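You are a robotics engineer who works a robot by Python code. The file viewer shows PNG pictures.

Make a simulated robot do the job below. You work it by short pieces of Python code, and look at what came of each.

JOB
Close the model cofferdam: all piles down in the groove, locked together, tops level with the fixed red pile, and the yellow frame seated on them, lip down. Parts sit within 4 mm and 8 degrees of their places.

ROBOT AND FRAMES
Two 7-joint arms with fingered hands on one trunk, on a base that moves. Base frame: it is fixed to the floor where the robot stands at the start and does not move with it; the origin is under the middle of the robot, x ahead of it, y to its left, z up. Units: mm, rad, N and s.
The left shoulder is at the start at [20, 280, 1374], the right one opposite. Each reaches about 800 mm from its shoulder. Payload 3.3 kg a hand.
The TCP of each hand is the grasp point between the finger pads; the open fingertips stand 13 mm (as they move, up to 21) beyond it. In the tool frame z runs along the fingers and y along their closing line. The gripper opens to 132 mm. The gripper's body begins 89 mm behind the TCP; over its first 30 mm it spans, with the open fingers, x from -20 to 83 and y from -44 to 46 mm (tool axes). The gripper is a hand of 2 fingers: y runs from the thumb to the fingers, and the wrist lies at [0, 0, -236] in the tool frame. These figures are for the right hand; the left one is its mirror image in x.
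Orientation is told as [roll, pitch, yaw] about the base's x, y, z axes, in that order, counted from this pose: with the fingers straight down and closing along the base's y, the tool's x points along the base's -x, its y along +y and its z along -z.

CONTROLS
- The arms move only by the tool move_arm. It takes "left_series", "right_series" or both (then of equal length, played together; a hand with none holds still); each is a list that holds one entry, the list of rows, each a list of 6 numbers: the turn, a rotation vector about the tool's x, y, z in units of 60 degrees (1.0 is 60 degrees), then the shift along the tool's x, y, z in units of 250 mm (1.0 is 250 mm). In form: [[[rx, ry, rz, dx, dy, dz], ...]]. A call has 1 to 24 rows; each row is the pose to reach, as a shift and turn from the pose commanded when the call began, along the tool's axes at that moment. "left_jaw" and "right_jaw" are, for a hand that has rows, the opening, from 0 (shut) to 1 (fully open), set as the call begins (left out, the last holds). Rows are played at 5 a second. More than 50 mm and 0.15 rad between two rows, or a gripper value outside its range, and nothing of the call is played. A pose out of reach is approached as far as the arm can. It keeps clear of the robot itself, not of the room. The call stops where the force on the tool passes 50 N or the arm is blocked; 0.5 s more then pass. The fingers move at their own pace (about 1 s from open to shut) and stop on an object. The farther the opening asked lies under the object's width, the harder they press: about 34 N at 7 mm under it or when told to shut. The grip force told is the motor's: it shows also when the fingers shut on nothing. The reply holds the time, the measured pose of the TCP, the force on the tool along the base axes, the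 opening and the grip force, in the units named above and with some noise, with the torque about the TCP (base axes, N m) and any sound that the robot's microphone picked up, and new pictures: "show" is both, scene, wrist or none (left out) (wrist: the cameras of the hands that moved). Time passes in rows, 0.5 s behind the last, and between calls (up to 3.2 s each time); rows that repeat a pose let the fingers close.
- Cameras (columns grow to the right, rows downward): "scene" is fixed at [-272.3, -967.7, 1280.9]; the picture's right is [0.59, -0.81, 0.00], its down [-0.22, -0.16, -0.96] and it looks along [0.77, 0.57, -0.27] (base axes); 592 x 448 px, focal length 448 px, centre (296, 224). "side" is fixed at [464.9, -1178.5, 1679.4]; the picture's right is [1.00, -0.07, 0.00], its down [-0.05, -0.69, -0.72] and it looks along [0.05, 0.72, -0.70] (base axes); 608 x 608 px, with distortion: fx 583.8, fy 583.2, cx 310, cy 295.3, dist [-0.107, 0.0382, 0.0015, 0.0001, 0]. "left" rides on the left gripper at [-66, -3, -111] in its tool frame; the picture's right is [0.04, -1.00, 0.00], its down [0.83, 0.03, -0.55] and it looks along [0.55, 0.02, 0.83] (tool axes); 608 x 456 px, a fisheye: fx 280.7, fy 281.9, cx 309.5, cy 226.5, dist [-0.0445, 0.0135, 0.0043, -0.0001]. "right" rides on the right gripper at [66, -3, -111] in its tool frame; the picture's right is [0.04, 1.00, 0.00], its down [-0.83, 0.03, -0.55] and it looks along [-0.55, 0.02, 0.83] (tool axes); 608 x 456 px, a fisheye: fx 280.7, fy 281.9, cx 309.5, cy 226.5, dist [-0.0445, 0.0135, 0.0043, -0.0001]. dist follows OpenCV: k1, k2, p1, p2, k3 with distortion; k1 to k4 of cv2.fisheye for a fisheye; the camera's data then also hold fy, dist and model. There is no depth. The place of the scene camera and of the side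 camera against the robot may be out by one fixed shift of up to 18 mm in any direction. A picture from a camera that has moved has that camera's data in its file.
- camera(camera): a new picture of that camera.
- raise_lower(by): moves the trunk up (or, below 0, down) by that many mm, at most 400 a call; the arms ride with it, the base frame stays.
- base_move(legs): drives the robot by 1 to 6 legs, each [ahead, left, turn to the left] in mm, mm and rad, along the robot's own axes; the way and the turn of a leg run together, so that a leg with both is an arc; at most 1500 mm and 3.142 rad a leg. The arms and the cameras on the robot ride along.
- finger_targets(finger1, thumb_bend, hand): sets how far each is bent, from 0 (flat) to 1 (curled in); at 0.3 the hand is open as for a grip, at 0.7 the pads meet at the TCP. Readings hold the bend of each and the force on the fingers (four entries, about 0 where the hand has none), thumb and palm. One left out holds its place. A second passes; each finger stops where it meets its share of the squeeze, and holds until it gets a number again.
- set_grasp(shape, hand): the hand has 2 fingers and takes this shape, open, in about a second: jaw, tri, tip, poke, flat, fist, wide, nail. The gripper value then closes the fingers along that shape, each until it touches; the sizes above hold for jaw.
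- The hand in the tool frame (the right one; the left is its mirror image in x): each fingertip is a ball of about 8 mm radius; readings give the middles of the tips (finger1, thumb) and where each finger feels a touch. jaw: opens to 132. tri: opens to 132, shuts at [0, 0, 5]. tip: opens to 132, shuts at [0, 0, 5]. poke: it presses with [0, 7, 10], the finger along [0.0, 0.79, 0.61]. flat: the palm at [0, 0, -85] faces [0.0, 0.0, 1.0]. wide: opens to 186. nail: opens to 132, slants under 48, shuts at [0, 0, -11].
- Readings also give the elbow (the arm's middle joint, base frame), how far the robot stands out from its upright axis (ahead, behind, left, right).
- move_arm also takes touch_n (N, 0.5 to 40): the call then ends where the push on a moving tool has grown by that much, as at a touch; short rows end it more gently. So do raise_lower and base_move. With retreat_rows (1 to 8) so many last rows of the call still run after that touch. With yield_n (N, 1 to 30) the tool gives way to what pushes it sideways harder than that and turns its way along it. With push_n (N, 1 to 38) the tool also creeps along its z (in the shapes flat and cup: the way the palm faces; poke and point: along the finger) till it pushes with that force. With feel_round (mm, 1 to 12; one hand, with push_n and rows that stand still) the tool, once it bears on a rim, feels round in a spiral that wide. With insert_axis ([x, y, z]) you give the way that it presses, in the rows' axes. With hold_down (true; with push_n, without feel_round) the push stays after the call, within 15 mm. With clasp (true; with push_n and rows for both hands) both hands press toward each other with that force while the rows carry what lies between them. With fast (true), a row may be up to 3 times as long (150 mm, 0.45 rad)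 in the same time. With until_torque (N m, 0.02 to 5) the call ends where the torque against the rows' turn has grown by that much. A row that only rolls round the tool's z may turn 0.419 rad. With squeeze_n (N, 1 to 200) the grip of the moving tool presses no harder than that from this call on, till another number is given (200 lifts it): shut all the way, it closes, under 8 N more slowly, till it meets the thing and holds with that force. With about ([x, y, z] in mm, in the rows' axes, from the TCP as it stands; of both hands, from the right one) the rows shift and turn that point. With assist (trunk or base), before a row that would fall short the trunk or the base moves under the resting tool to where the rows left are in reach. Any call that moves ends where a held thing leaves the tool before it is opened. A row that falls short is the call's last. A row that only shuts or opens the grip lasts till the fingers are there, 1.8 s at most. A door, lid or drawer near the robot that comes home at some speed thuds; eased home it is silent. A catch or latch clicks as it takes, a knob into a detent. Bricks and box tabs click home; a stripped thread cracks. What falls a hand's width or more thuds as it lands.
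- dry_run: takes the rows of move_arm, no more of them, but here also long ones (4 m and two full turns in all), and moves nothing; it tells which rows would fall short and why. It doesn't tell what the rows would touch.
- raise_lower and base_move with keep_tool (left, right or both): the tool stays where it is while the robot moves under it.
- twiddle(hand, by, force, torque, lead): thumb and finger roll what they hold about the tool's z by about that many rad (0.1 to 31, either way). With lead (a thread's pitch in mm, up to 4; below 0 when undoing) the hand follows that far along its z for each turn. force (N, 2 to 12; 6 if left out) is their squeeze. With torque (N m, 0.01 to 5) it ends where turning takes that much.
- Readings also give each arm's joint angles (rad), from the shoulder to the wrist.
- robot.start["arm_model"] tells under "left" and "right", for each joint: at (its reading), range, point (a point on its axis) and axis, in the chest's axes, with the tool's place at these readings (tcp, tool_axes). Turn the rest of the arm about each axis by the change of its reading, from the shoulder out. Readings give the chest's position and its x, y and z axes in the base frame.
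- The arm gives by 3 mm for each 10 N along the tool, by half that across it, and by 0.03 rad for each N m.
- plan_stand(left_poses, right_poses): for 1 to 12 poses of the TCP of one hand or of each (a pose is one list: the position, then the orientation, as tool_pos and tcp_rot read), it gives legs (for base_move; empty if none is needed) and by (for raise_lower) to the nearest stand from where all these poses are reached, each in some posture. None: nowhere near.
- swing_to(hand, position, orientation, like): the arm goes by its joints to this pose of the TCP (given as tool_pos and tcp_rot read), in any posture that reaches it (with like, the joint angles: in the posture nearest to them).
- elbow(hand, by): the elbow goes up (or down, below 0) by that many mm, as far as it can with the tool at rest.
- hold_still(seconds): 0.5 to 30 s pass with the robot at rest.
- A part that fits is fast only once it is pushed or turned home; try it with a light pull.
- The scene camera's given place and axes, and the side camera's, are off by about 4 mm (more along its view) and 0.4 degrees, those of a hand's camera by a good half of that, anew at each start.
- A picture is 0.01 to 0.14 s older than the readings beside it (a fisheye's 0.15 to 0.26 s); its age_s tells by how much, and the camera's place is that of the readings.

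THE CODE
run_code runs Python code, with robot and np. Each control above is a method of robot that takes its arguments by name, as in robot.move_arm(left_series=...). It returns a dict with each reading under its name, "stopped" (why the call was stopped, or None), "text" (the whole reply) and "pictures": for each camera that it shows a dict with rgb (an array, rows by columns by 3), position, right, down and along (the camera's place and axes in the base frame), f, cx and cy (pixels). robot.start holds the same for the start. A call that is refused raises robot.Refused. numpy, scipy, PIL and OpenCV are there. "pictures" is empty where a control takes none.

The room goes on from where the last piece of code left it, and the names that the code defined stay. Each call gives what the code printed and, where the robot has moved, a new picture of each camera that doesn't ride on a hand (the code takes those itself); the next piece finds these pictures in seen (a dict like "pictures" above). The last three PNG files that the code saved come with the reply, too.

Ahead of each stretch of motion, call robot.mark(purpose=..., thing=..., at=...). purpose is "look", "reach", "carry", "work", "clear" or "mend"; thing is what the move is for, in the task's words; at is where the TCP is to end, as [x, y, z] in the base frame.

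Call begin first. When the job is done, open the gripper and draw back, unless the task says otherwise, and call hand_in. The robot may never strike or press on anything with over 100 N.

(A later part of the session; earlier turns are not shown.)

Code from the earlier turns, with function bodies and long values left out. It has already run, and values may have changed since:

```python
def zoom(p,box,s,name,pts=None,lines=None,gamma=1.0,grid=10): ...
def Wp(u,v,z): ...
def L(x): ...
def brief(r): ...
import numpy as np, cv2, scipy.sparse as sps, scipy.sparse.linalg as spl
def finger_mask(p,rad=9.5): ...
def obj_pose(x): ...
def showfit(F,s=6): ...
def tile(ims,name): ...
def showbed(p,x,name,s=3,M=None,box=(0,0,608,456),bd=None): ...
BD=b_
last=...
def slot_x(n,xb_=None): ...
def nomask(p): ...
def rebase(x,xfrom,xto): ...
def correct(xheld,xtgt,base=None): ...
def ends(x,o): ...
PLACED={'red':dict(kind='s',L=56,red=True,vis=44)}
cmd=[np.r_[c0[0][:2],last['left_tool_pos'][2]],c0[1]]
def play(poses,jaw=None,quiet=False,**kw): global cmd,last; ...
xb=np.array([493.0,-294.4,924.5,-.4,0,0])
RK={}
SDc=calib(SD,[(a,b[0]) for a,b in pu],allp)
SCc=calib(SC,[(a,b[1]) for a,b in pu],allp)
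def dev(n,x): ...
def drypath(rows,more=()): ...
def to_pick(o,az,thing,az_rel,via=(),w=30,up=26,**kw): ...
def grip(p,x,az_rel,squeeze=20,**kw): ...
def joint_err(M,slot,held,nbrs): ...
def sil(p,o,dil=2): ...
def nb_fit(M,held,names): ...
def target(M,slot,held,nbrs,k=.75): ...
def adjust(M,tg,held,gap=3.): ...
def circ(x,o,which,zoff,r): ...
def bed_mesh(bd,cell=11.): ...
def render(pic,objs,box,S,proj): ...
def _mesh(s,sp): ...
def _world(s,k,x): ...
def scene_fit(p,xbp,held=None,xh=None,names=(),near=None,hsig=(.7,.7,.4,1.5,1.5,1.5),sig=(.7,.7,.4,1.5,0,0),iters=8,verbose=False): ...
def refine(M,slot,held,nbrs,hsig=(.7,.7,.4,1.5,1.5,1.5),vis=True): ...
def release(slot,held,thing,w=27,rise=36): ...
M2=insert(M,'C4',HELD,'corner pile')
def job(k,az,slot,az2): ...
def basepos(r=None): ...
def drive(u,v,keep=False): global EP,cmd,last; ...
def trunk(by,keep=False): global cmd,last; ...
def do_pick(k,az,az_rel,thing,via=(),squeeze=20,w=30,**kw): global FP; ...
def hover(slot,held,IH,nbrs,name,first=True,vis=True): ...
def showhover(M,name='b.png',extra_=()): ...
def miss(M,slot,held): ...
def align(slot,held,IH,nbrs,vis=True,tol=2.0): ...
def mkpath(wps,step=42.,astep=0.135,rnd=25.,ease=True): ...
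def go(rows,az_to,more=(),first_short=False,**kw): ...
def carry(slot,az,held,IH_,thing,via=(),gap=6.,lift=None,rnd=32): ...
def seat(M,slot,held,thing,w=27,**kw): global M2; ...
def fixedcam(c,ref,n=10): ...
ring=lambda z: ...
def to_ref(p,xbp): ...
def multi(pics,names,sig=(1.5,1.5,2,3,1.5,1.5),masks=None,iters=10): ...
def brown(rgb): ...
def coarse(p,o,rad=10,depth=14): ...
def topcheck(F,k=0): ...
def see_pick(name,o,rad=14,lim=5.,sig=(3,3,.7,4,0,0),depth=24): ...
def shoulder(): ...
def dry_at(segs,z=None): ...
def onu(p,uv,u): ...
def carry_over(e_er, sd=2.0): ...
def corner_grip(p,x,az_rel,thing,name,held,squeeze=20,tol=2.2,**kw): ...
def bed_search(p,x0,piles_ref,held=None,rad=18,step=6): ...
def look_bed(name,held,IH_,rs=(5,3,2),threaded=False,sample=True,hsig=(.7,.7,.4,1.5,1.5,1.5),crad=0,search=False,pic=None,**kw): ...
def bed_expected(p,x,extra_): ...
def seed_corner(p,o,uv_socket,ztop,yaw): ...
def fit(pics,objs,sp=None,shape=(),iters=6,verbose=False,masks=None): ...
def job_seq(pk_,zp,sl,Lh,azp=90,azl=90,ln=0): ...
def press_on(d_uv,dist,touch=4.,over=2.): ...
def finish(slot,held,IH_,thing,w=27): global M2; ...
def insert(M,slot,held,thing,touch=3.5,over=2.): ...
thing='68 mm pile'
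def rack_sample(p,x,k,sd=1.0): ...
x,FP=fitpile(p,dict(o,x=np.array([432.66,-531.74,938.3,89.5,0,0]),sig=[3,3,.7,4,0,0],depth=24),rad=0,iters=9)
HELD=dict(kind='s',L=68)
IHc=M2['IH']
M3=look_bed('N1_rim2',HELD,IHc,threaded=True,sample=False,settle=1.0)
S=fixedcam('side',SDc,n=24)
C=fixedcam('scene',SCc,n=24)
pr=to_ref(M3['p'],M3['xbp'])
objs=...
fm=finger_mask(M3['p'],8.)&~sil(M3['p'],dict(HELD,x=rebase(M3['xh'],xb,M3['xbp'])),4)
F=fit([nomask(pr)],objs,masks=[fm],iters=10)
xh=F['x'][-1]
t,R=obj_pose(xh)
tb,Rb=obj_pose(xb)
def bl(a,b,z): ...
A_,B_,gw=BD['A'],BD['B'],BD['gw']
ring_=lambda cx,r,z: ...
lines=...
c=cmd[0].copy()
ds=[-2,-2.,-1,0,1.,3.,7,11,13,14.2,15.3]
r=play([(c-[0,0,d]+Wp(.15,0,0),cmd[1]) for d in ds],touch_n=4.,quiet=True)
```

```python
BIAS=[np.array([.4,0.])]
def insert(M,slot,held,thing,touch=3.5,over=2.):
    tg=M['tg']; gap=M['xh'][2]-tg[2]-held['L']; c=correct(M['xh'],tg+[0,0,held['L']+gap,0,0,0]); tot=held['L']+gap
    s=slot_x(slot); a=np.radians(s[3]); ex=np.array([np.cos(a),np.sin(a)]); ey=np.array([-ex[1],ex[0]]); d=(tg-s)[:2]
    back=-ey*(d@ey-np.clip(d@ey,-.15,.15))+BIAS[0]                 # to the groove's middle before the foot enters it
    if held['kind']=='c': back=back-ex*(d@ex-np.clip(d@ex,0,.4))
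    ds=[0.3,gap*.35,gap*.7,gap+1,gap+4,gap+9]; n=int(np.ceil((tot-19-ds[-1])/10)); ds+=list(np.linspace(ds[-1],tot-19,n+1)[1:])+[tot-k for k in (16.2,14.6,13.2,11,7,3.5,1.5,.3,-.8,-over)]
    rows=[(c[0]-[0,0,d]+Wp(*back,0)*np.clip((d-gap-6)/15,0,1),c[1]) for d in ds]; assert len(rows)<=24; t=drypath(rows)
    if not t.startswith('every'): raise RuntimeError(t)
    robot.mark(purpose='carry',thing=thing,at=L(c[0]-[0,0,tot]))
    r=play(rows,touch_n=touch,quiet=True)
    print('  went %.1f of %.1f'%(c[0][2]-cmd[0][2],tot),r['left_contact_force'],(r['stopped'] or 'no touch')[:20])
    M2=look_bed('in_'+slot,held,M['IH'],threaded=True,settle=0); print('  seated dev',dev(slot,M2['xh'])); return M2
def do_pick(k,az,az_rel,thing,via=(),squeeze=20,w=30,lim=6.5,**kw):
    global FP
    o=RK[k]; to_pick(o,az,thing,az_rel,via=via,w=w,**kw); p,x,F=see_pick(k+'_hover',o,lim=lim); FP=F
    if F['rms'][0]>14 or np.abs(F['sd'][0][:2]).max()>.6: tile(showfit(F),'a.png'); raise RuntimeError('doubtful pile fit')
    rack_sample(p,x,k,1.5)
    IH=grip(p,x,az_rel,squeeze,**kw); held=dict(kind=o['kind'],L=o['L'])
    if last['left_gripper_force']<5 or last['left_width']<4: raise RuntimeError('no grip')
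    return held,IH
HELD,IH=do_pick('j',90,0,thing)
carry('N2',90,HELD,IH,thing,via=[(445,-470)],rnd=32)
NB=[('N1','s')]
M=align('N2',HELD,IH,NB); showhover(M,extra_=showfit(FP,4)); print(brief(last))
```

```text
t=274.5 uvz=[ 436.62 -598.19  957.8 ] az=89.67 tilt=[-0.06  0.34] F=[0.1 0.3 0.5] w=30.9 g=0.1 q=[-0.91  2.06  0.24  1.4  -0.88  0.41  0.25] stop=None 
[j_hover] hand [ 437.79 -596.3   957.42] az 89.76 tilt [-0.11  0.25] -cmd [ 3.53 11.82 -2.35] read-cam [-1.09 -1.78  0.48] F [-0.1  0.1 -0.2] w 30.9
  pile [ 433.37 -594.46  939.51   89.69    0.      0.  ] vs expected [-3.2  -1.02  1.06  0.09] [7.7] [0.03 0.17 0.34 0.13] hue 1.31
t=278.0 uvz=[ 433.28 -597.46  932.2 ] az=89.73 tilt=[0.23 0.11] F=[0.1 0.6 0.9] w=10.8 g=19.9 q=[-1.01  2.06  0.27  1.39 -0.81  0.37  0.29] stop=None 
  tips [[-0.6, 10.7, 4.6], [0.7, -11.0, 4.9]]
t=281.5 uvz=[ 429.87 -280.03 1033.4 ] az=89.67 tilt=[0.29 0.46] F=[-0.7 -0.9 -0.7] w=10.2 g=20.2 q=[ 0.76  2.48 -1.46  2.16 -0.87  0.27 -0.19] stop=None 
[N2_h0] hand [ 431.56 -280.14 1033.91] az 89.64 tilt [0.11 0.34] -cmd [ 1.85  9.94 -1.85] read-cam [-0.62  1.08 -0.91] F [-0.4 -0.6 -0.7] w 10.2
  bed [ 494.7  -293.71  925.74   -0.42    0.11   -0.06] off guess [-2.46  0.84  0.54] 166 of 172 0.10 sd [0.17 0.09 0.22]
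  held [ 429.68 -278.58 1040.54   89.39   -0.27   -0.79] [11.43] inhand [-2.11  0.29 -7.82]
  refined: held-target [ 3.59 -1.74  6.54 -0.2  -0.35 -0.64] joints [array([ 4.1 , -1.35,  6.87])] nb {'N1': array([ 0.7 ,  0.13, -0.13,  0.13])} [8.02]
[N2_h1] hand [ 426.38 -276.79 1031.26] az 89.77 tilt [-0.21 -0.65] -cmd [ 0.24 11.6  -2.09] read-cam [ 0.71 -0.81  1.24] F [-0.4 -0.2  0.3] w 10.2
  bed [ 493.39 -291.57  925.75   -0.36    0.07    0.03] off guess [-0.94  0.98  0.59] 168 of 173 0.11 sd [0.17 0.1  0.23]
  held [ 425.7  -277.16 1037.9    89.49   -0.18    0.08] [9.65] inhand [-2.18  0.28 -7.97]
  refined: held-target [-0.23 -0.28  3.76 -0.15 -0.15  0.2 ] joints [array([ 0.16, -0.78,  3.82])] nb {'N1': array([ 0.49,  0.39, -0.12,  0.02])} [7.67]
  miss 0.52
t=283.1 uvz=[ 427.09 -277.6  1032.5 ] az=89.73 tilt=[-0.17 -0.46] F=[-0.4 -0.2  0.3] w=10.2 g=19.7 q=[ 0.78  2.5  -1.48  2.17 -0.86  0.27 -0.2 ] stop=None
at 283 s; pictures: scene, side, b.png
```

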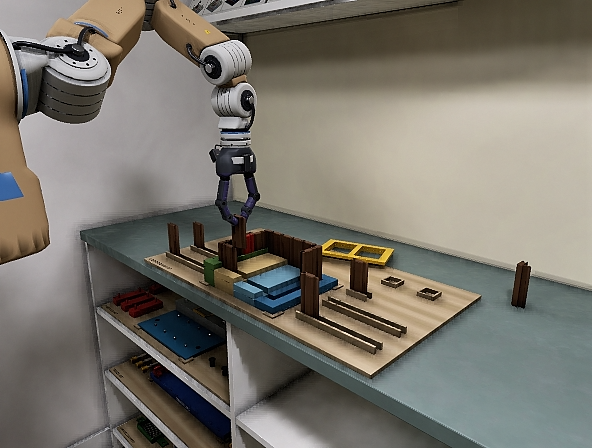

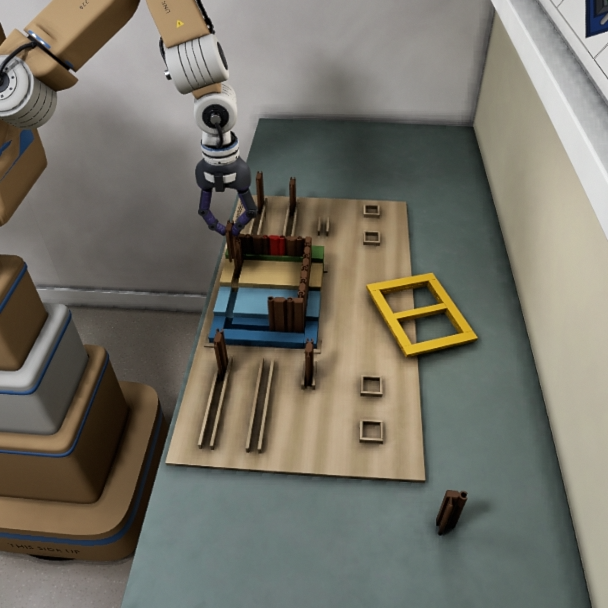

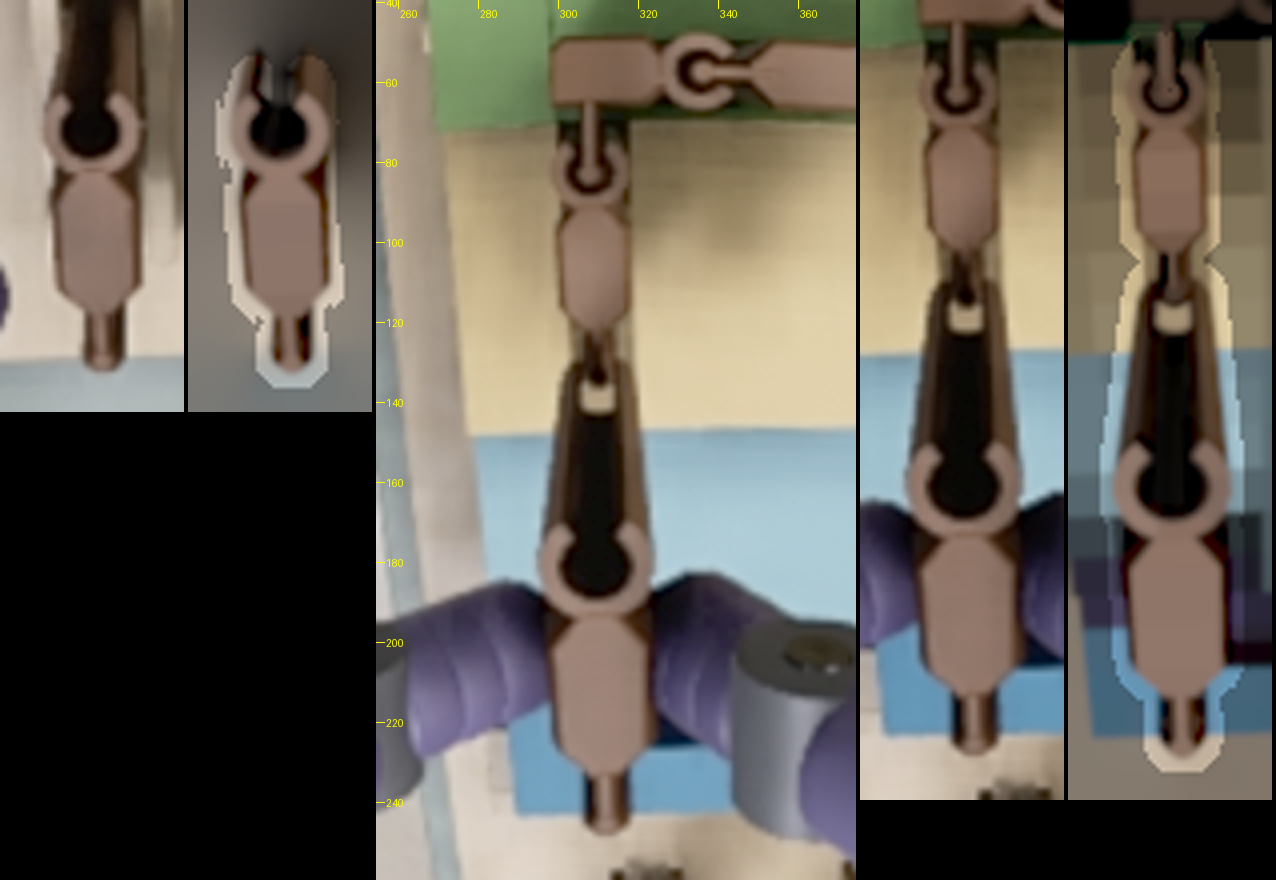

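```python
MR=seat(M,'N2',HELD,thing)
```

```text
t=287.6 uvz=[ 426.23 -277.22  972.1 ] az=89.67 tilt=[-0.63 -0.11] F=[ 0.1 -0.6  1.2] w=10.2 g=19.9 q=[ 0.84  2.35 -1.67  2.12 -0.77  0.12 -0.22] stop=stopped in row 16 (left hand): the force on the tool changed by as much as was a 
  went 61.2 of 71.8 [0.1, -0.6, 1.2] stopped in row 16 (l
[in_N2] hand [ 427.13 -277.2   972.28] az 89.73 tilt [-0.66 -0.31] -cmd [ 0.29 10.9   0.18] read-cam [-0.9  -0.03 -0.18] F [ 0.1 -0.6  1.2] w 10.2
  bed [ 494.14 -292.74  925.08   -0.37    0.01   -0.06] off guess [-0.07  0.42 -2.43] 219 of 226 0.12 sd [0.13 0.07 0.14]
  held [ 425.67 -277.26  979.05   89.61    0.4    -0.2 ] [15.55] inhand [-1.51  0.49 -7.28]
  seated dev [-0.05  0.47 12.85  0.01]
Traceback (most recent call last):
  File "code105", line 1, in <module>
    MR=seat(M,'N2',HELD,thing)
  File "code64", line 5, in seat
    if abs(d[2])>2.5 or np.abs(d[:2]).max()>2: zoom(M2['p'],(250,70,380,260),5,'c.png',gamma=.6,grid=20); raise RuntimeError('not seated %s'%d)
                                                                                                          ^^^^^^^^^^^^^^^^^^^^^^^^^^^^^^^^^^^^^
RuntimeError: not seated [-0.05  0.47 12.85  0.01]
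at 288 s; pictures: scene, side, c.png
```

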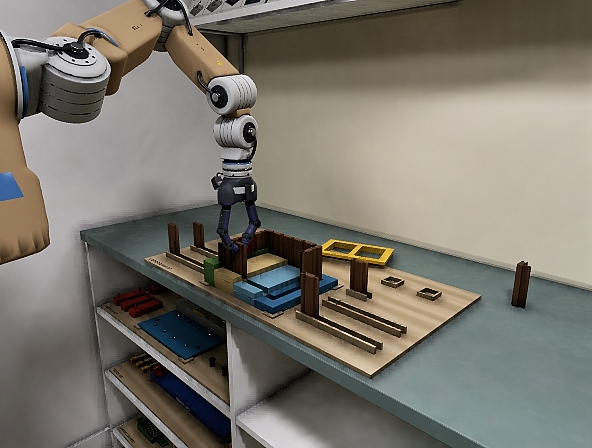

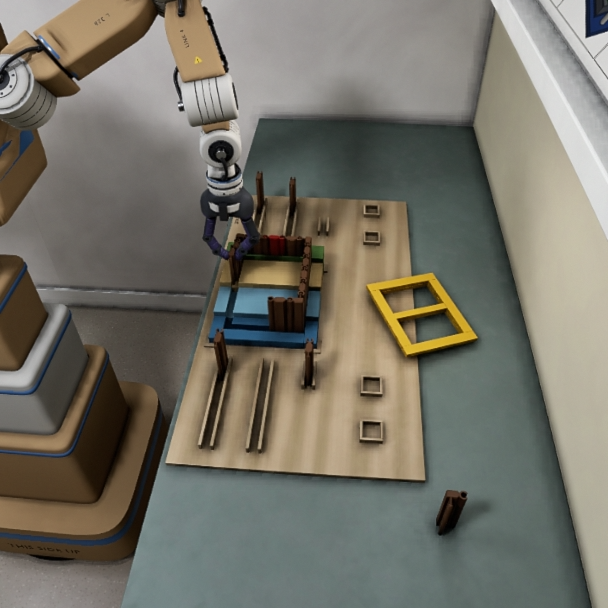

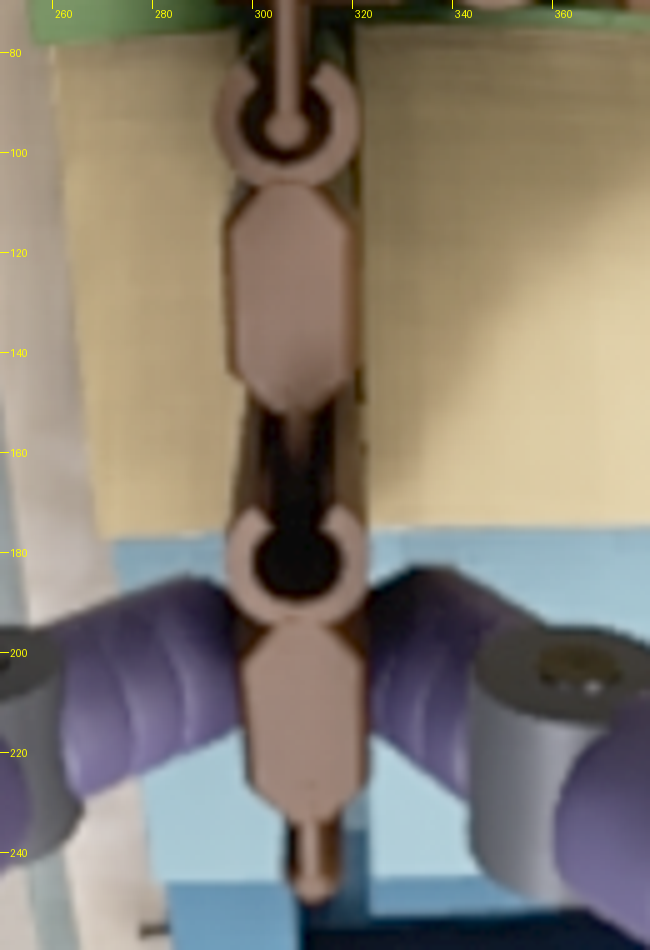

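```python
def rim_retry(d_uv,dist,thing,dR=None):
    robot.mark(purpose='mend',thing=thing,at=L(cmd[0]-[0,0,dist]))
    c=cmd[0].copy(); R=cmd[1] if dR is None else dR@cmd[1]; sh=Wp(*d_uv,0)
    rows=[(c+[0,0,2]+sh*.5,R)]+[(c+sh-[0,0,d],R) for d in (-2,-1,0,1.,3.,7,dist-2,dist,dist+1.2,dist+2.3)]
    r=play(rows,touch_n=4.,quiet=True); print('went',c[2]-cmd[0][2],r['left_contact_force'],(r['stopped'] or 'no touch')[:20])
IHc=M2['IH']
rim_retry((1.1,0),13.3,thing)
MR=finish('N2',HELD,IHc,thing)
```

```text
t=290.6 uvz=[ 427.24 -278.59  959.  ] az=89.67 tilt=[-0.52 -0.11] F=[0.1 0.4 2.4] w=10.2 g=20.2 q=[ 0.86  2.31 -1.72  2.1  -0.74  0.09 -0.22] stop=stopped in row 11 (left hand): the force on the tool changed by as much as was aske 
went 13.100000000000023 [0.1, 0.4, 2.4] stopped in row 11 (l
[in_N2] hand [ 427.7  -277.6   957.66] az 89.64 tilt [-0.61 -0.2 ] -cmd [-0.24 10.49 -1.34] read-cam [-0.47 -0.99  1.34] F [0.1 0.4 2.4] w 10.2
  bed [ 494.02 -293.65  923.85   -0.51    0.12   -0.1 ] off guess [ 0.3  -0.02 -2.07] 210 of 213 0.12 sd [0.13 0.07 0.15]
  held [ 426.22 -276.67  965.57   89.59    0.39   -0.2 ] [13.66] inhand [-1.7   0.59 -7.17]
  seated dev [ 0.54 -0.08 -0.63 -0.01]
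[rel_N2] hand [ 427.45 -276.48  994.07] az 89.71 tilt [-0.6  -0.21] -cmd [-0.49 11.62 -0.93] read-cam [-1.38  0.34 -0.57] F [ 0.5  0.3 -0.3] w 27.0
  bed [ 493.6  -292.79  930.34   -0.45    0.04   -0.02] off guess [ 0.22 -0.44  3.86] 275 of 278 0.12 sd [0.12 0.08 0.14]
  placed N2 along,across,up,yaw [ 1.27 -0.43  0.27 -0.13] [4.59]
at 293 s; pictures: scene, side, a.png
```

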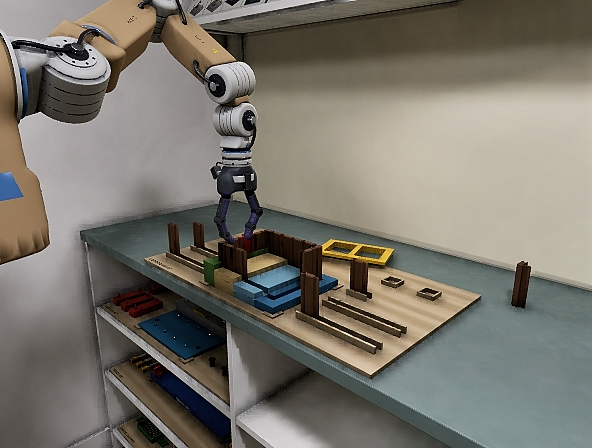

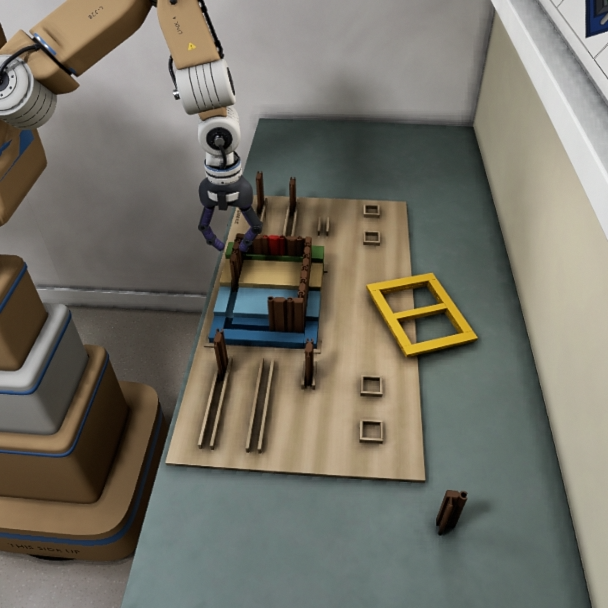

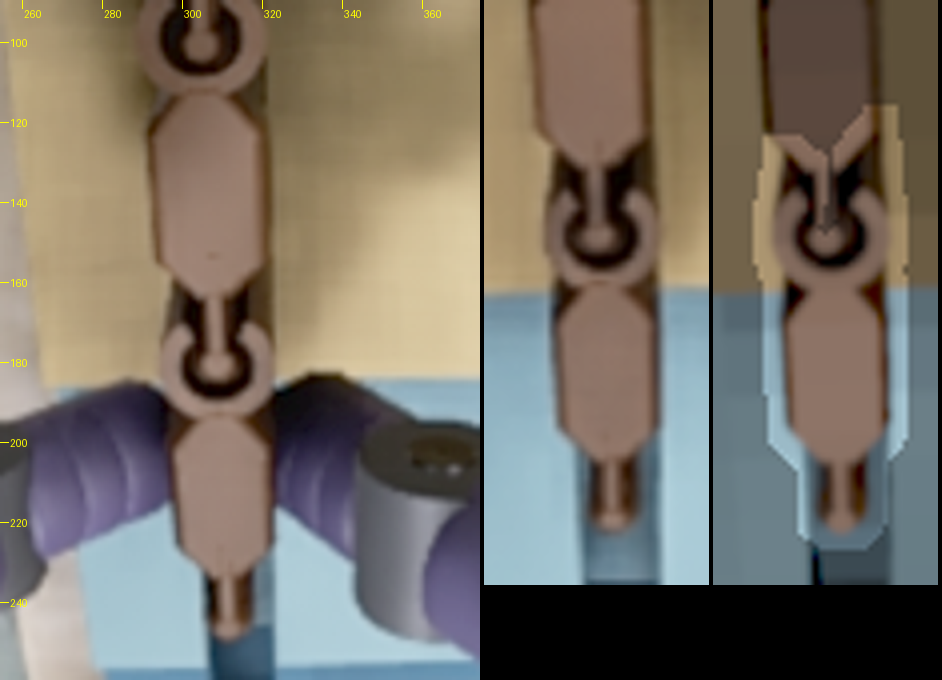

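```python
BIAS[0]=np.array([.7,0.])
def foot(x,held,slot):
    s=slot_x(slot); E=ends(x,held); T=ends(s,held); a=np.radians(s[3]); ex=np.array([np.cos(a),np.sin(a)]); ey=np.array([-ex[1],ex[0]])
    db,ds_=(E['bb']-T['bb'])[:2],(E['sb']-T['sb'])[:2]; d=.3*db+.7*ds_ if held['kind']=='s' else .5*(db+ds_)
    return d@ex,d@ey,ex,ey
def insert(M,slot,held,thing,touch=3.5,over=2.):
    tg=M['tg']; gap=M['xh'][2]-tg[2]-held['L']; c=correct(M['xh'],tg+[0,0,held['L']+gap,0,0,0]); tot=held['L']+gap
    s=slot_x(slot); a=np.radians(s[3]); ex=np.array([np.cos(a),np.sin(a)]); ey=np.array([-ex[1],ex[0]]); d=(tg-s)[:2]
    back=-ey*(d@ey-np.clip(d@ey,-.15,.15))+BIAS[0]                 # to the groove's middle before the foot enters it
    if held['kind']=='c': back=back-ex*(d@ex-np.clip(d@ex,0,.4))
    ds=[0.3,gap*.35,gap*.7,gap+1,gap+4,gap+9]; n=int(np.ceil((tot-21-ds[-1])/10)); ds+=list(np.linspace(ds[-1],tot-21,n+1)[1:])+[tot-18.5]
    rows=[(c[0]-[0,0,d]+Wp(*back,0)*np.clip((d-gap-6)/35,0,1),c[1]) for d in ds]; t=drypath(rows,[(c[0]-[0,0,tot+2],c[1])])
    if not t.startswith('every'): raise RuntimeError(t)
    robot.mark(purpose='carry',thing=thing,at=L(c[0]-[0,0,tot]))
    r=play(rows,touch_n=touch,quiet=True)
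    if r['stopped']:
        print('  went %.1f of %.1f'%(c[0][2]-cmd[0][2],tot),r['left_contact_force']); return look_bed('in_'+slot,held,M['IH'],threaded=True)
    Mm=look_bed('mouth_'+slot,held,M['IH'],threaded=True); al,ac,ex,ey=foot(Mm['xh'],held,slot); h=dev(slot,Mm['xh'])[2]
    sh=-ey*ac+BIAS[0]*.4
    if held['kind']=='c': sh=sh-ex*(al-.3)
    sh=np.clip(sh,-1.5,1.5); print('  foot along %.2f across %.2f, %.1f to go, shift'%(al,ac,h),sh)
    c0=cmd[0]+Wp(*sh,0); r=play([(c0-[0,0,h-k],cmd[1]) for k in (h-.5,(h+14)/2,14,12,9,5.5,2.5,1,-.3,-1.2,-over)],touch_n=touch,quiet=True)
    print('  went %.1f of %.1f'%(c0[2]-cmd[0][2],h),r['left_contact_force'],(r['stopped'] or 'no touch')[:20])
    M2=look_bed('in_'+slot,held,M['IH'],threaded=True,settle=0); print('  seated dev',dev(slot,M2['xh'])); return M2
thing='80 mm pile'
HELD,IH=do_pick('d',90,0,thing)
carry('N3',90,HELD,IH,thing,rnd=32)
NB=[('N2','s')]
M=align('N3',HELD,IH,NB); showhover(M,extra_=showfit(FP,4)); print(brief(last))
```

```text
t=295.1 uvz=[509.68   2.57 972.4 ] az=89.73 tilt=[0.   0.29] F=[ 0.1  0.1 -0.1] w=30.4 g=0.0 q=[ 1.1   2.41 -2.41  1.16 -0.51  0.72 -1.  ] stop=None 
[d_hover] hand [510.16   3.03 970.41] az 89.91 tilt [0.09 0.07] -cmd [-2.63 13.45 -1.98] read-cam [-0.64 -0.78 -0.11] F [-0.8 -0.7 -0.1] w 30.4
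  pile [512.29   9.02 950.87  89.43  -0.    -0.  ] vs expected [ 3.33  3.19 -0.54 -0.39] [9.04] [0.03 0.15 0.32 0.21] hue 1.35
t=299.1 uvz=[512.62   5.23 945.3 ] az=89.38 tilt=[0.   0.29] F=[0.2 0.4 0.3] w=8.9 g=20.4 q=[ 1.2   2.38 -2.49  1.09 -0.49  0.71 -1.02] stop=None 
  tips [[-0.6, 12.2, 4.8], [-0.2, -10.9, 3.6]]
t=302.7 uvz=[ 426.46 -311.35 1046.1 ] az=89.38 tilt=[0.   0.29] F=[-0.1  0.2 -0.6] w=8.9 g=20.4 q=[ 0.21  2.54 -1.42  2.2  -0.31  0.36  0.  ] stop=None 
[N3_h0] hand [ 427.21 -310.11 1046.39] az 89.45 tilt [-0.04  0.18] -cmd [-0.18 12.78 -1.87] read-cam [-0.8  -1.55 -0.39] F [-0.7  0.2 -0.1] w 8.9
  bed [ 493.83 -291.83  925.94   -0.29    0.18   -0.05] off guess [ 0.95 -0.8   0.24] 154 of 157 0.10 sd [0.19 0.11 0.36]
  held [ 425.6  -309.55 1051.27   89.3    -0.89   -0.23] [9.1] inhand [-2.61  0.89 -6.2 ]
  refined: held-target [-0.36  0.37  5.35 -0.33 -0.86  0.11] joints [array([ 0.89, -0.47,  5.02])] nb {'N2': array([ 1.39, -0.21,  0.3 , -0.38])} [6.29]
  miss 0.96
t=303.2 uvz=[ 426.41 -311.66 1046.  ] az=89.27 tilt=[-0.05  0.34] F=[-0.7  0.2 -0.1] w=8.9 g=20.4 q=[ 0.21  2.54 -1.42  2.2  -0.31  0.36  0.  ] stop=None
at 303 s; pictures: scene, side, b.png
```

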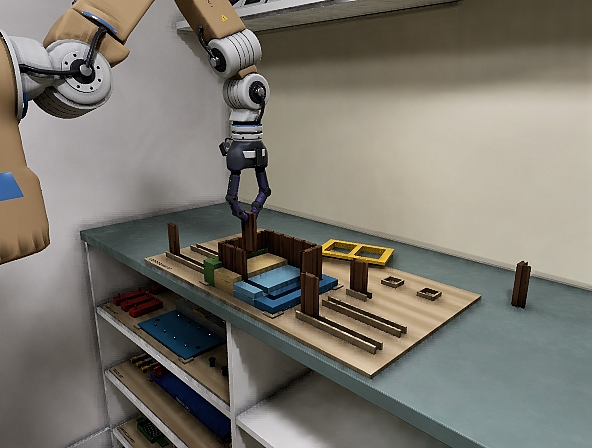

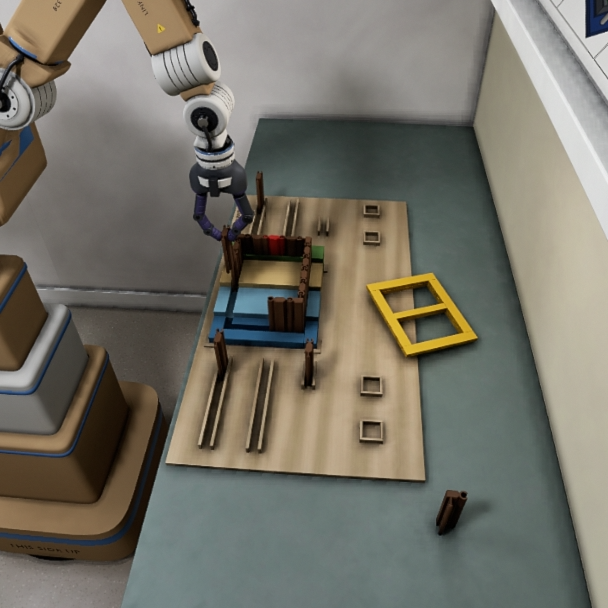

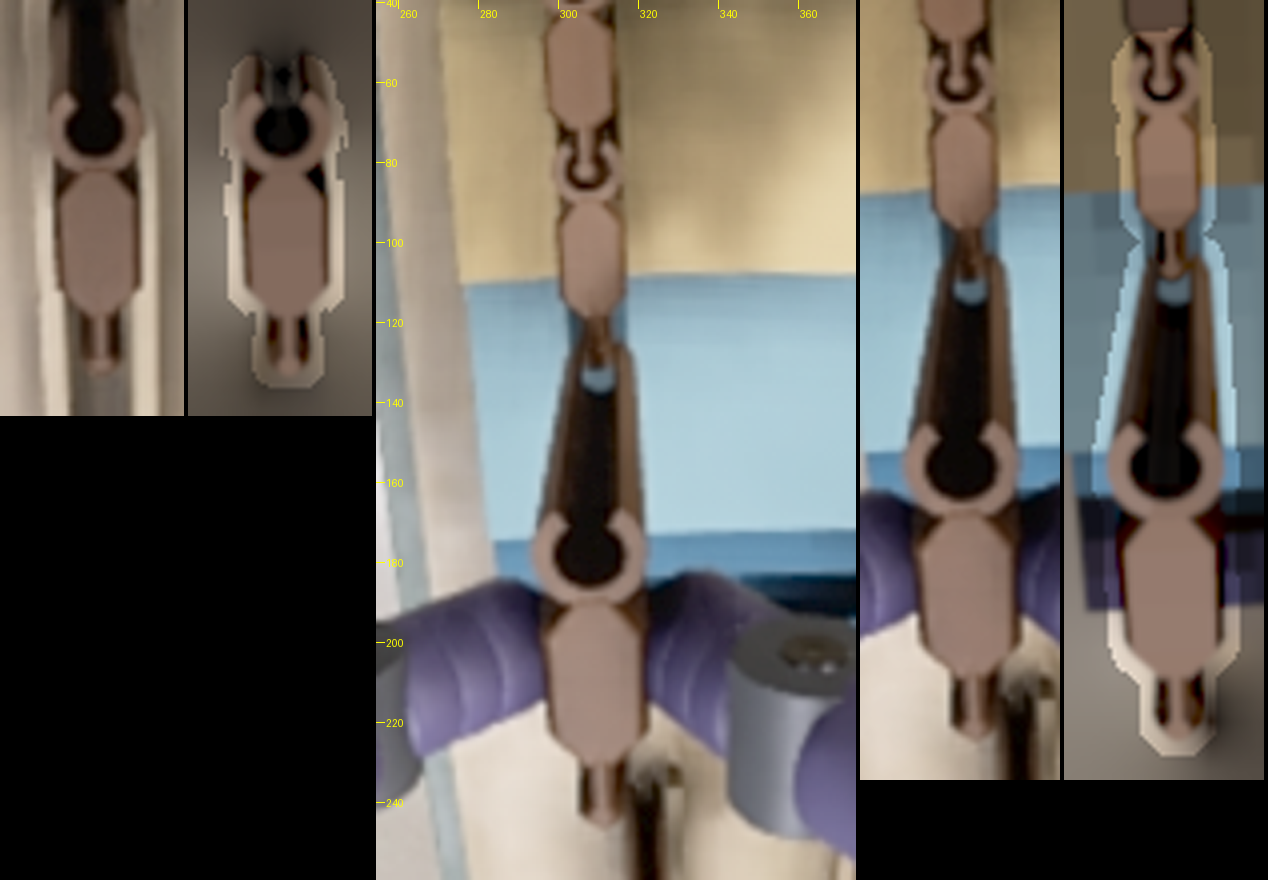

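```python
MR=seat(M,'N3',HELD,thing)
```

```text
[mouth_N3] hand [ 429.74 -311.5   979.89] az 89.88 tilt [-0.7   0.21] -cmd [ 1.27 11.74 -1.47] read-cam [-2.27 -1.22  0.51] F [-0.1 -0.2  0.9] w 8.9
  bed [ 494.66 -293.78  924.4    -0.41   -0.2    -0.1 ] off guess [-0.09 -1.2  -1.61] 117 of 117 0.11 sd [0.23 0.14 0.71]
  held [ 427.35 -309.8   986.2    89.85   -0.14   -0.3 ] [12.57] inhand [-2.56  0.91 -6.12]
  foot along 1.28 across -1.61, 20.0 to go, shift [-1.33  0.01]
t=310.3 uvz=[ 426.43 -311.15  960.5 ] az=89.90 tilt=[-0.69  0.34] F=[-0.2 -1.1  1.4] w=8.9 g=20.4 q=[ 0.22  2.24 -1.5   2.12 -0.28  0.14  0.  ] stop=stopped in row 11 (left hand): the force on the tool changed by as much as was as 
  went 20.9 of 20.0 [-0.2, -1.1, 1.4] stopped in row 11 (l
[in_N3] hand [ 426.7  -312.36  959.16] az 89.93 tilt [-0.81  0.25] -cmd [-0.44 10.87 -1.34] read-cam [-0.26  1.21  1.34] F [-0.2 -1.1  1.4] w 8.9
  bed [ 493.3  -293.83  923.45   -0.39   -0.06    0.07] off guess [ 0.18 -0.38 -2.57] 125 of 124 0.14 sd [0.19 0.12 0.52]
  held [ 425.49 -310.45  966.23   89.84   -0.21   -0.2 ] [9.24] inhand [-2.55  0.94 -6.11]
  seated dev [0.2  0.42 0.03 0.24]
[rel_N3] hand [ 426.26 -312.27  995.3 ] az 89.86 tilt [-0.89  0.3 ] -cmd [-0.88 10.95 -1.2 ] read-cam [ 1.33 -0.53 -0.6 ] F [0.3 0.3 0.1] w 28.4
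  bed [ 492.05 -293.78  926.16   -0.41   -0.18    0.19] off guess [-0.53 -0.39 -0.19] 149 of 152 0.11 sd [0.2  0.12 0.64]
  placed N3 along,across,up,yaw [ 0.43 -0.07  0.73  0.19] [4.29]
at 312 s; pictures: scene, side, a.png
```

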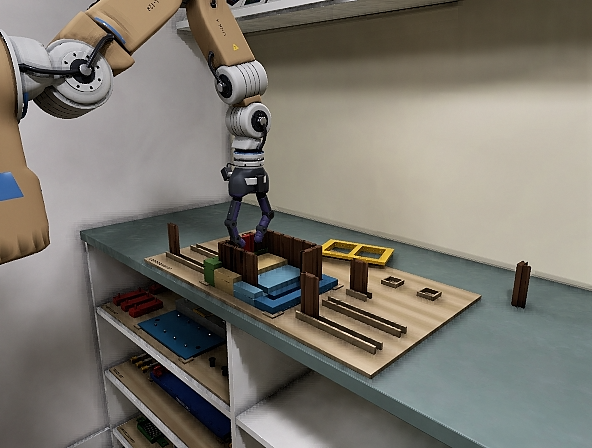

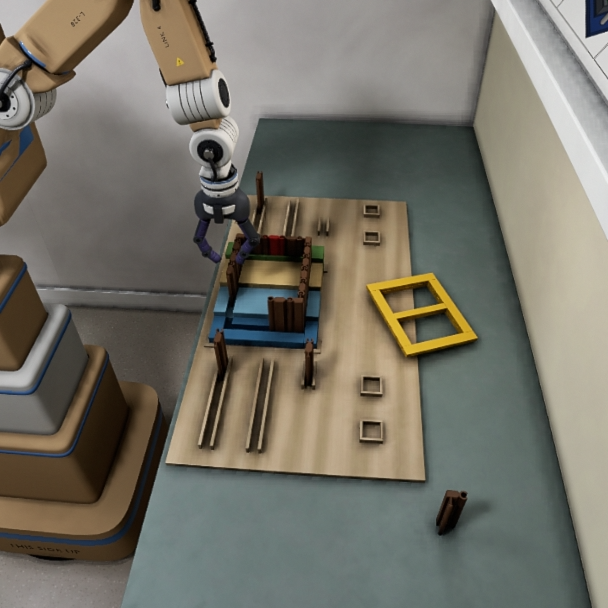

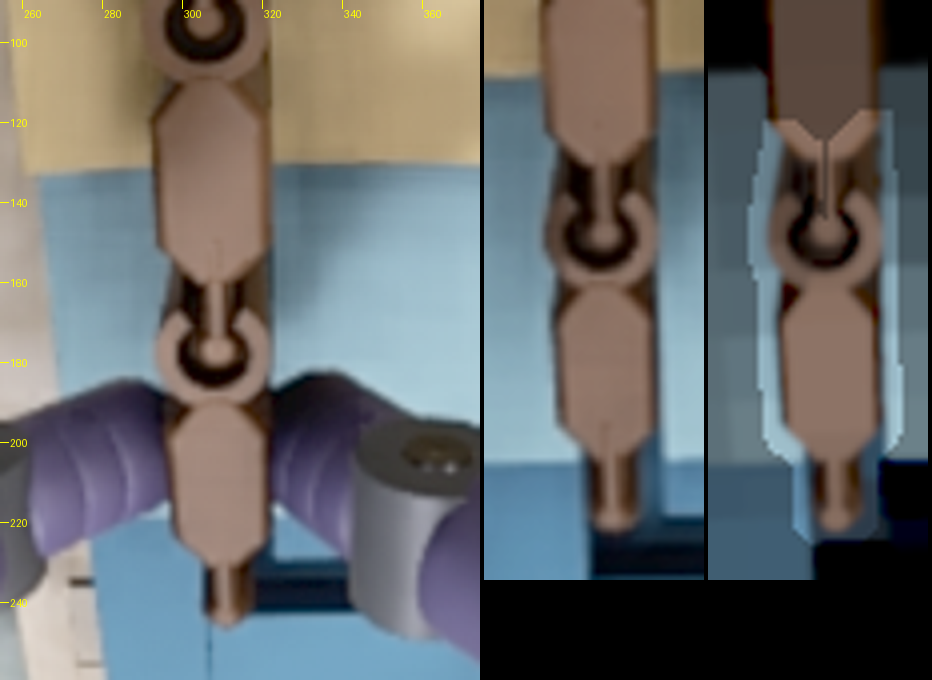

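```python
BIAS[0]=np.array([.3,0.])
HELD,IH=do_pick('m',90,0,thing)
carry('N4',90,HELD,IH,thing,rnd=32)
NB=[('N3','s')]
M=align('N4',HELD,IH,NB); showhover(M,extra_=showfit(FP,4)); print(brief(last)); showbed(M['p'],M['xbp'],'a.png',2,M['B']['M'],box=(150,0,608,260))
```

```text
t=314.9 uvz=[ 583.87 -470.88  971.1 ] az=89.78 tilt=[-0.17  0.23] F=[-0.2  1.   0.1] w=31.4 g=0.0 q=[-0.64  1.97 -0.5   1.08 -0.52  0.76 -0.01] stop=None 
[m_hover] hand [ 584.65 -470.21  969.24] az 89.91 tilt [-0.21  0.06] -cmd [ 2.47 13.06 -3.15] read-cam [-0.79 -0.66  1.76] F [ 0.   0.  -0.9] w 31.4
  pile [ 583.92 -471.2   950.72   89.68    0.      0.  ] vs expected [ 0.51 -3.76  0.51  0.08] [4.83] [0.02 0.17 0.3  0.12] hue 1.37
t=318.2 uvz=[ 584.22 -474.67  943.2 ] az=89.38 tilt=[0.12 0.06] F=[ 0.2 -0.3  0.5] w=8.9 g=20.0 q=[-0.79  1.94 -0.39  1.04 -0.47  0.74  0.02] stop=None 
  tips [[-1.1, 11.2, 5.1], [0.1, -11.4, 3.9]]
t=320.6 uvz=[ 426.41 -347.64 1047.6 ] az=90.01 tilt=[0.29 0.29] F=[ 0.4 -0.2 -0.3] w=8.9 g=19.6 q=[ 0.36  2.46 -1.23  2.17 -0.6   0.35  0.07] stop=None 
[N4_h0] hand [ 427.66 -345.5  1046.55] az 89.95 tilt [-0.05  0.14] -cmd [ 0.49 11.75 -1.78] read-cam [-1.24 -2.24  1.15] F [ 0.4 -0.9  0. ] w 8.9
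  bed [ 493.45 -293.7   924.17   -0.4    -0.16    0.15] off guess [-0.23 -0.58 -1.65] 187 of 188 0.09 sd [0.24 0.11 0.97]
  held [ 426.18 -344.99 1053.1    89.83   -0.9    -0.78] [11.41] inhand [-1.58  0.69 -6.54]
  refined: held-target [ 0.55 -1.09  7.09  0.19 -0.94 -0.7 ] joints [array([ 1.83, -0.33,  6.62])] nb {'N3': array([0.36, 0.11, 0.7 , 0.18])} [8.08]
  miss 1.92
t=321.1 uvz=[ 426.42 -347.73 1047.7 ] az=90.01 tilt=[0.17 0.29] F=[ 0.4 -0.9  0. ] w=8.9 g=19.8 q=[ 0.36  2.46 -1.23  2.17 -0.6   0.35  0.07] stop=None
at 321 s; pictures: scene, side, b.png, a.png
```

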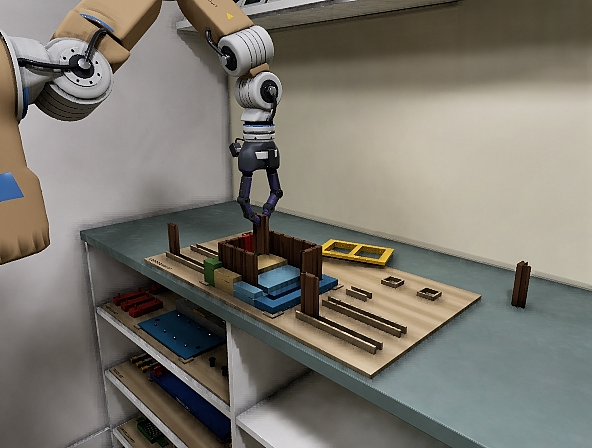

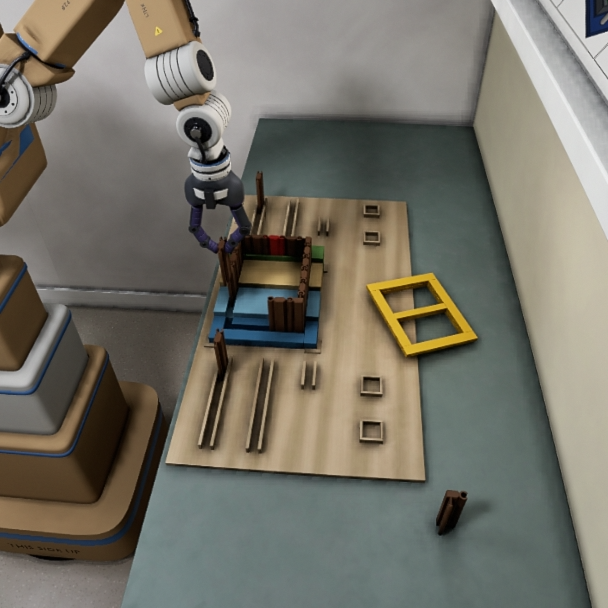

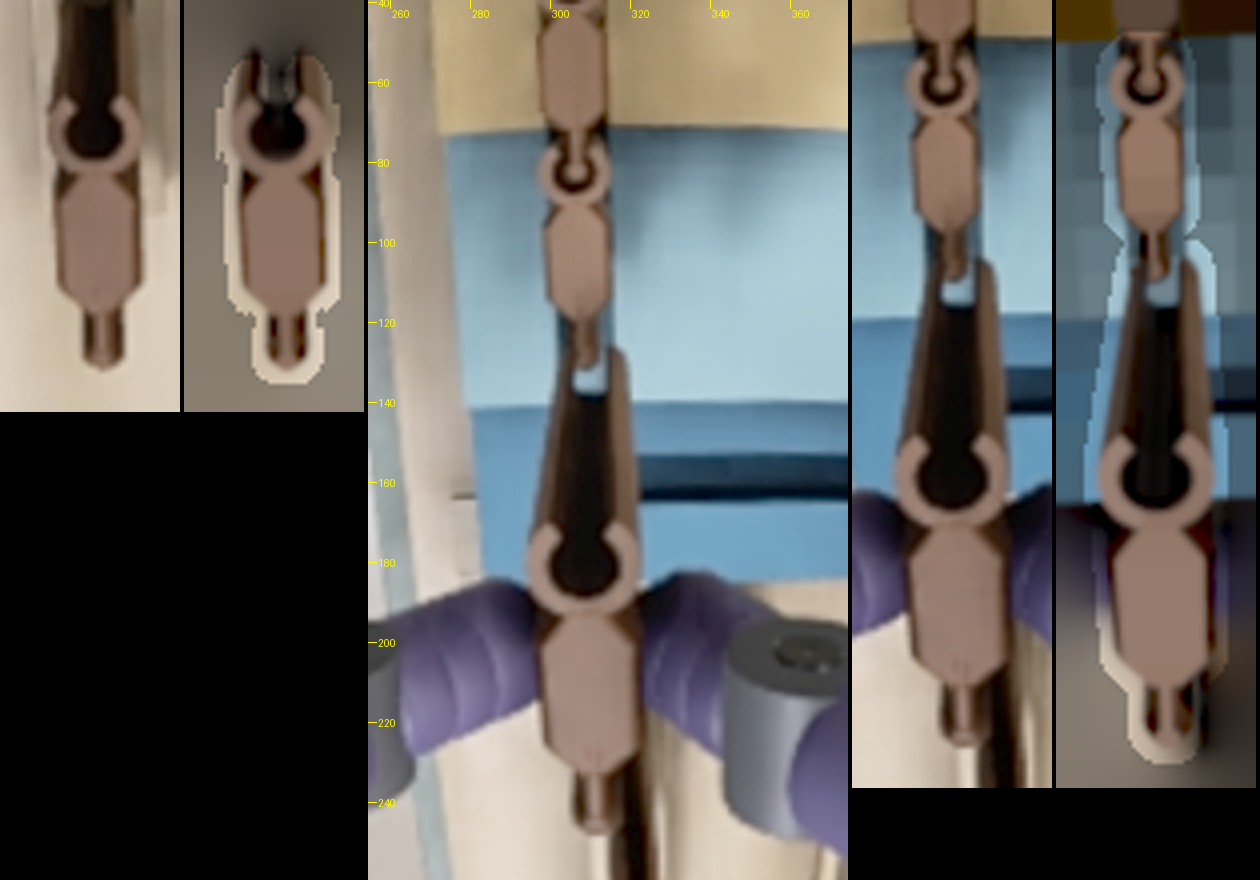

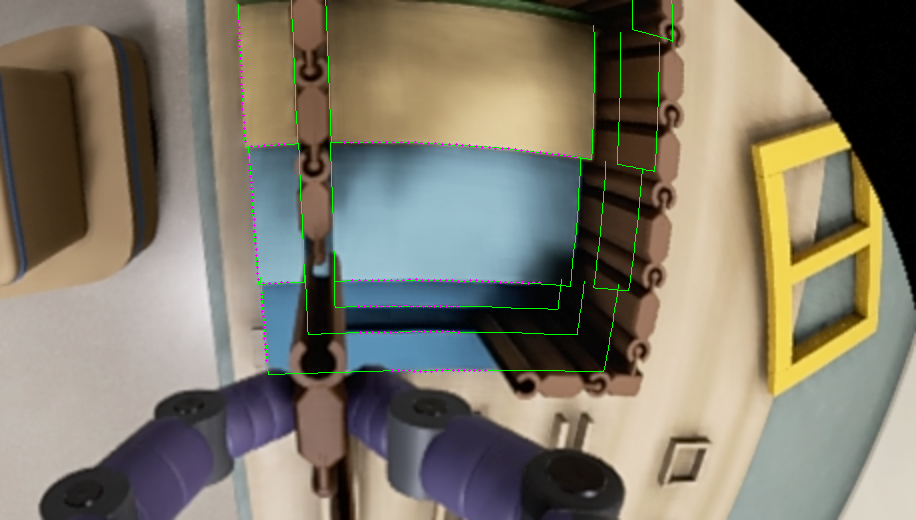

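```python
adjust(M,M['tg'],HELD,4.); M=hover('N4',HELD,M['IH'],NB,'N4_h1',False); print(miss(M,'N4',HELD)); showhover(M)
if miss(M,'N4',HELD)<1.4 and np.abs(M['d'][4:]).max()<1.5: MR=seat(M,'N4',HELD,thing)
```

```text
[N4_h1] hand [ 427.15 -345.28 1043.14] az 89.46 tilt [-0.97 -0.68] -cmd [ 0.64 10.95 -2.23] read-cam [0.81 0.9  1.36] F [-1.3  0.3  0.4] w 8.9
  bed [ 494.06 -294.02  923.93   -0.36   -0.19    0.17] off guess [ 0.14 -0.   -0.71] 191 of 192 0.10 sd [0.24 0.1  0.97]
  held [ 425.11 -344.25 1050.14   89.33   -0.12    0.02] [12.21] inhand [-1.68  0.69 -6.8 ]
  refined: held-target [-0.33 -0.48  3.99 -0.34 -0.05  0.09] joints [array([ 0.03, -0.88,  3.28])] nb {'N3': array([ 0.49,  0.34,  0.69, -0.25])} [8.05]
0.7031122766085918
[mouth_N4] hand [ 428.07 -344.7   978.81] az 89.96 tilt [-1.01 -0.66] -cmd [ 0.8  11.04 -1.04] read-cam [-0.56 -0.15  0.19] F [0.  0.4 0.4] w 8.9
  bed [ 494.1  -294.58  924.     -0.43   -0.11    0.26] off guess [-0.12 -0.84 -1.7 ] 146 of 144 0.10 sd [0.25 0.09 0.73]
  held [ 426.17 -342.84  985.92   89.99   -0.1     0.15] [9.67] inhand [-1.75  0.68 -7.01]
  foot along 1.05 across -0.58, 19.7 to go, shift [-0.46  0.  ]
t=329.4 uvz=[ 425.69 -346.22  960.3 ] az=89.90 tilt=[-0.8 -0.4] F=[0.2 0.1 1.6] w=8.9 g=20.1 q=[ 0.38  2.19 -1.41  2.09 -0.5   0.14  0.04] stop=stopped in row 11 (left hand): the force on the tool changed by as much as was asked;  
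  went 19.6 of 19.7 [0.2, 0.1, 1.6] stopped in row 11 (l
[in_N4] hand [ 427.38 -344.73  957.87] az 89.89 tilt [-0.96 -0.63] -cmd [ 0.57 11.   -2.43] read-cam [-1.69 -1.49  2.43] F [0.2 0.1 1.6] w 8.9
  bed [ 494.01 -294.68  922.7    -0.45   -0.14    0.23] off guess [-0.06 -0.9  -1.58] 131 of 129 0.10 sd [0.25 0.08 0.64]
  held [ 425.65 -342.96  966.18   89.92   -0.12    0.08] [7.1] inhand [-1.58  0.71 -6.91]
  seated dev [ 1.13  0.02 -0.02  0.32]
[rel_N4] hand [ 426.76 -344.75  995.26] az 89.94 tilt [-0.85 -0.62] -cmd [-0.06 10.98 -1.04] read-cam [-0.53  0.43  0.44] F [-0.2  0.3  0.3] w 29.4
  bed [ 494.09 -294.38  924.45   -0.41   -0.28    0.22] off guess [ 0.76 -0.58 -1.28] 169 of 168 0.11 sd [0.24 0.09 0.77]
  placed N4 along,across,up,yaw [1.16 0.12 1.01 0.28] [4.76]
at 332 s; pictures: scene, side, b.png, a.png
```

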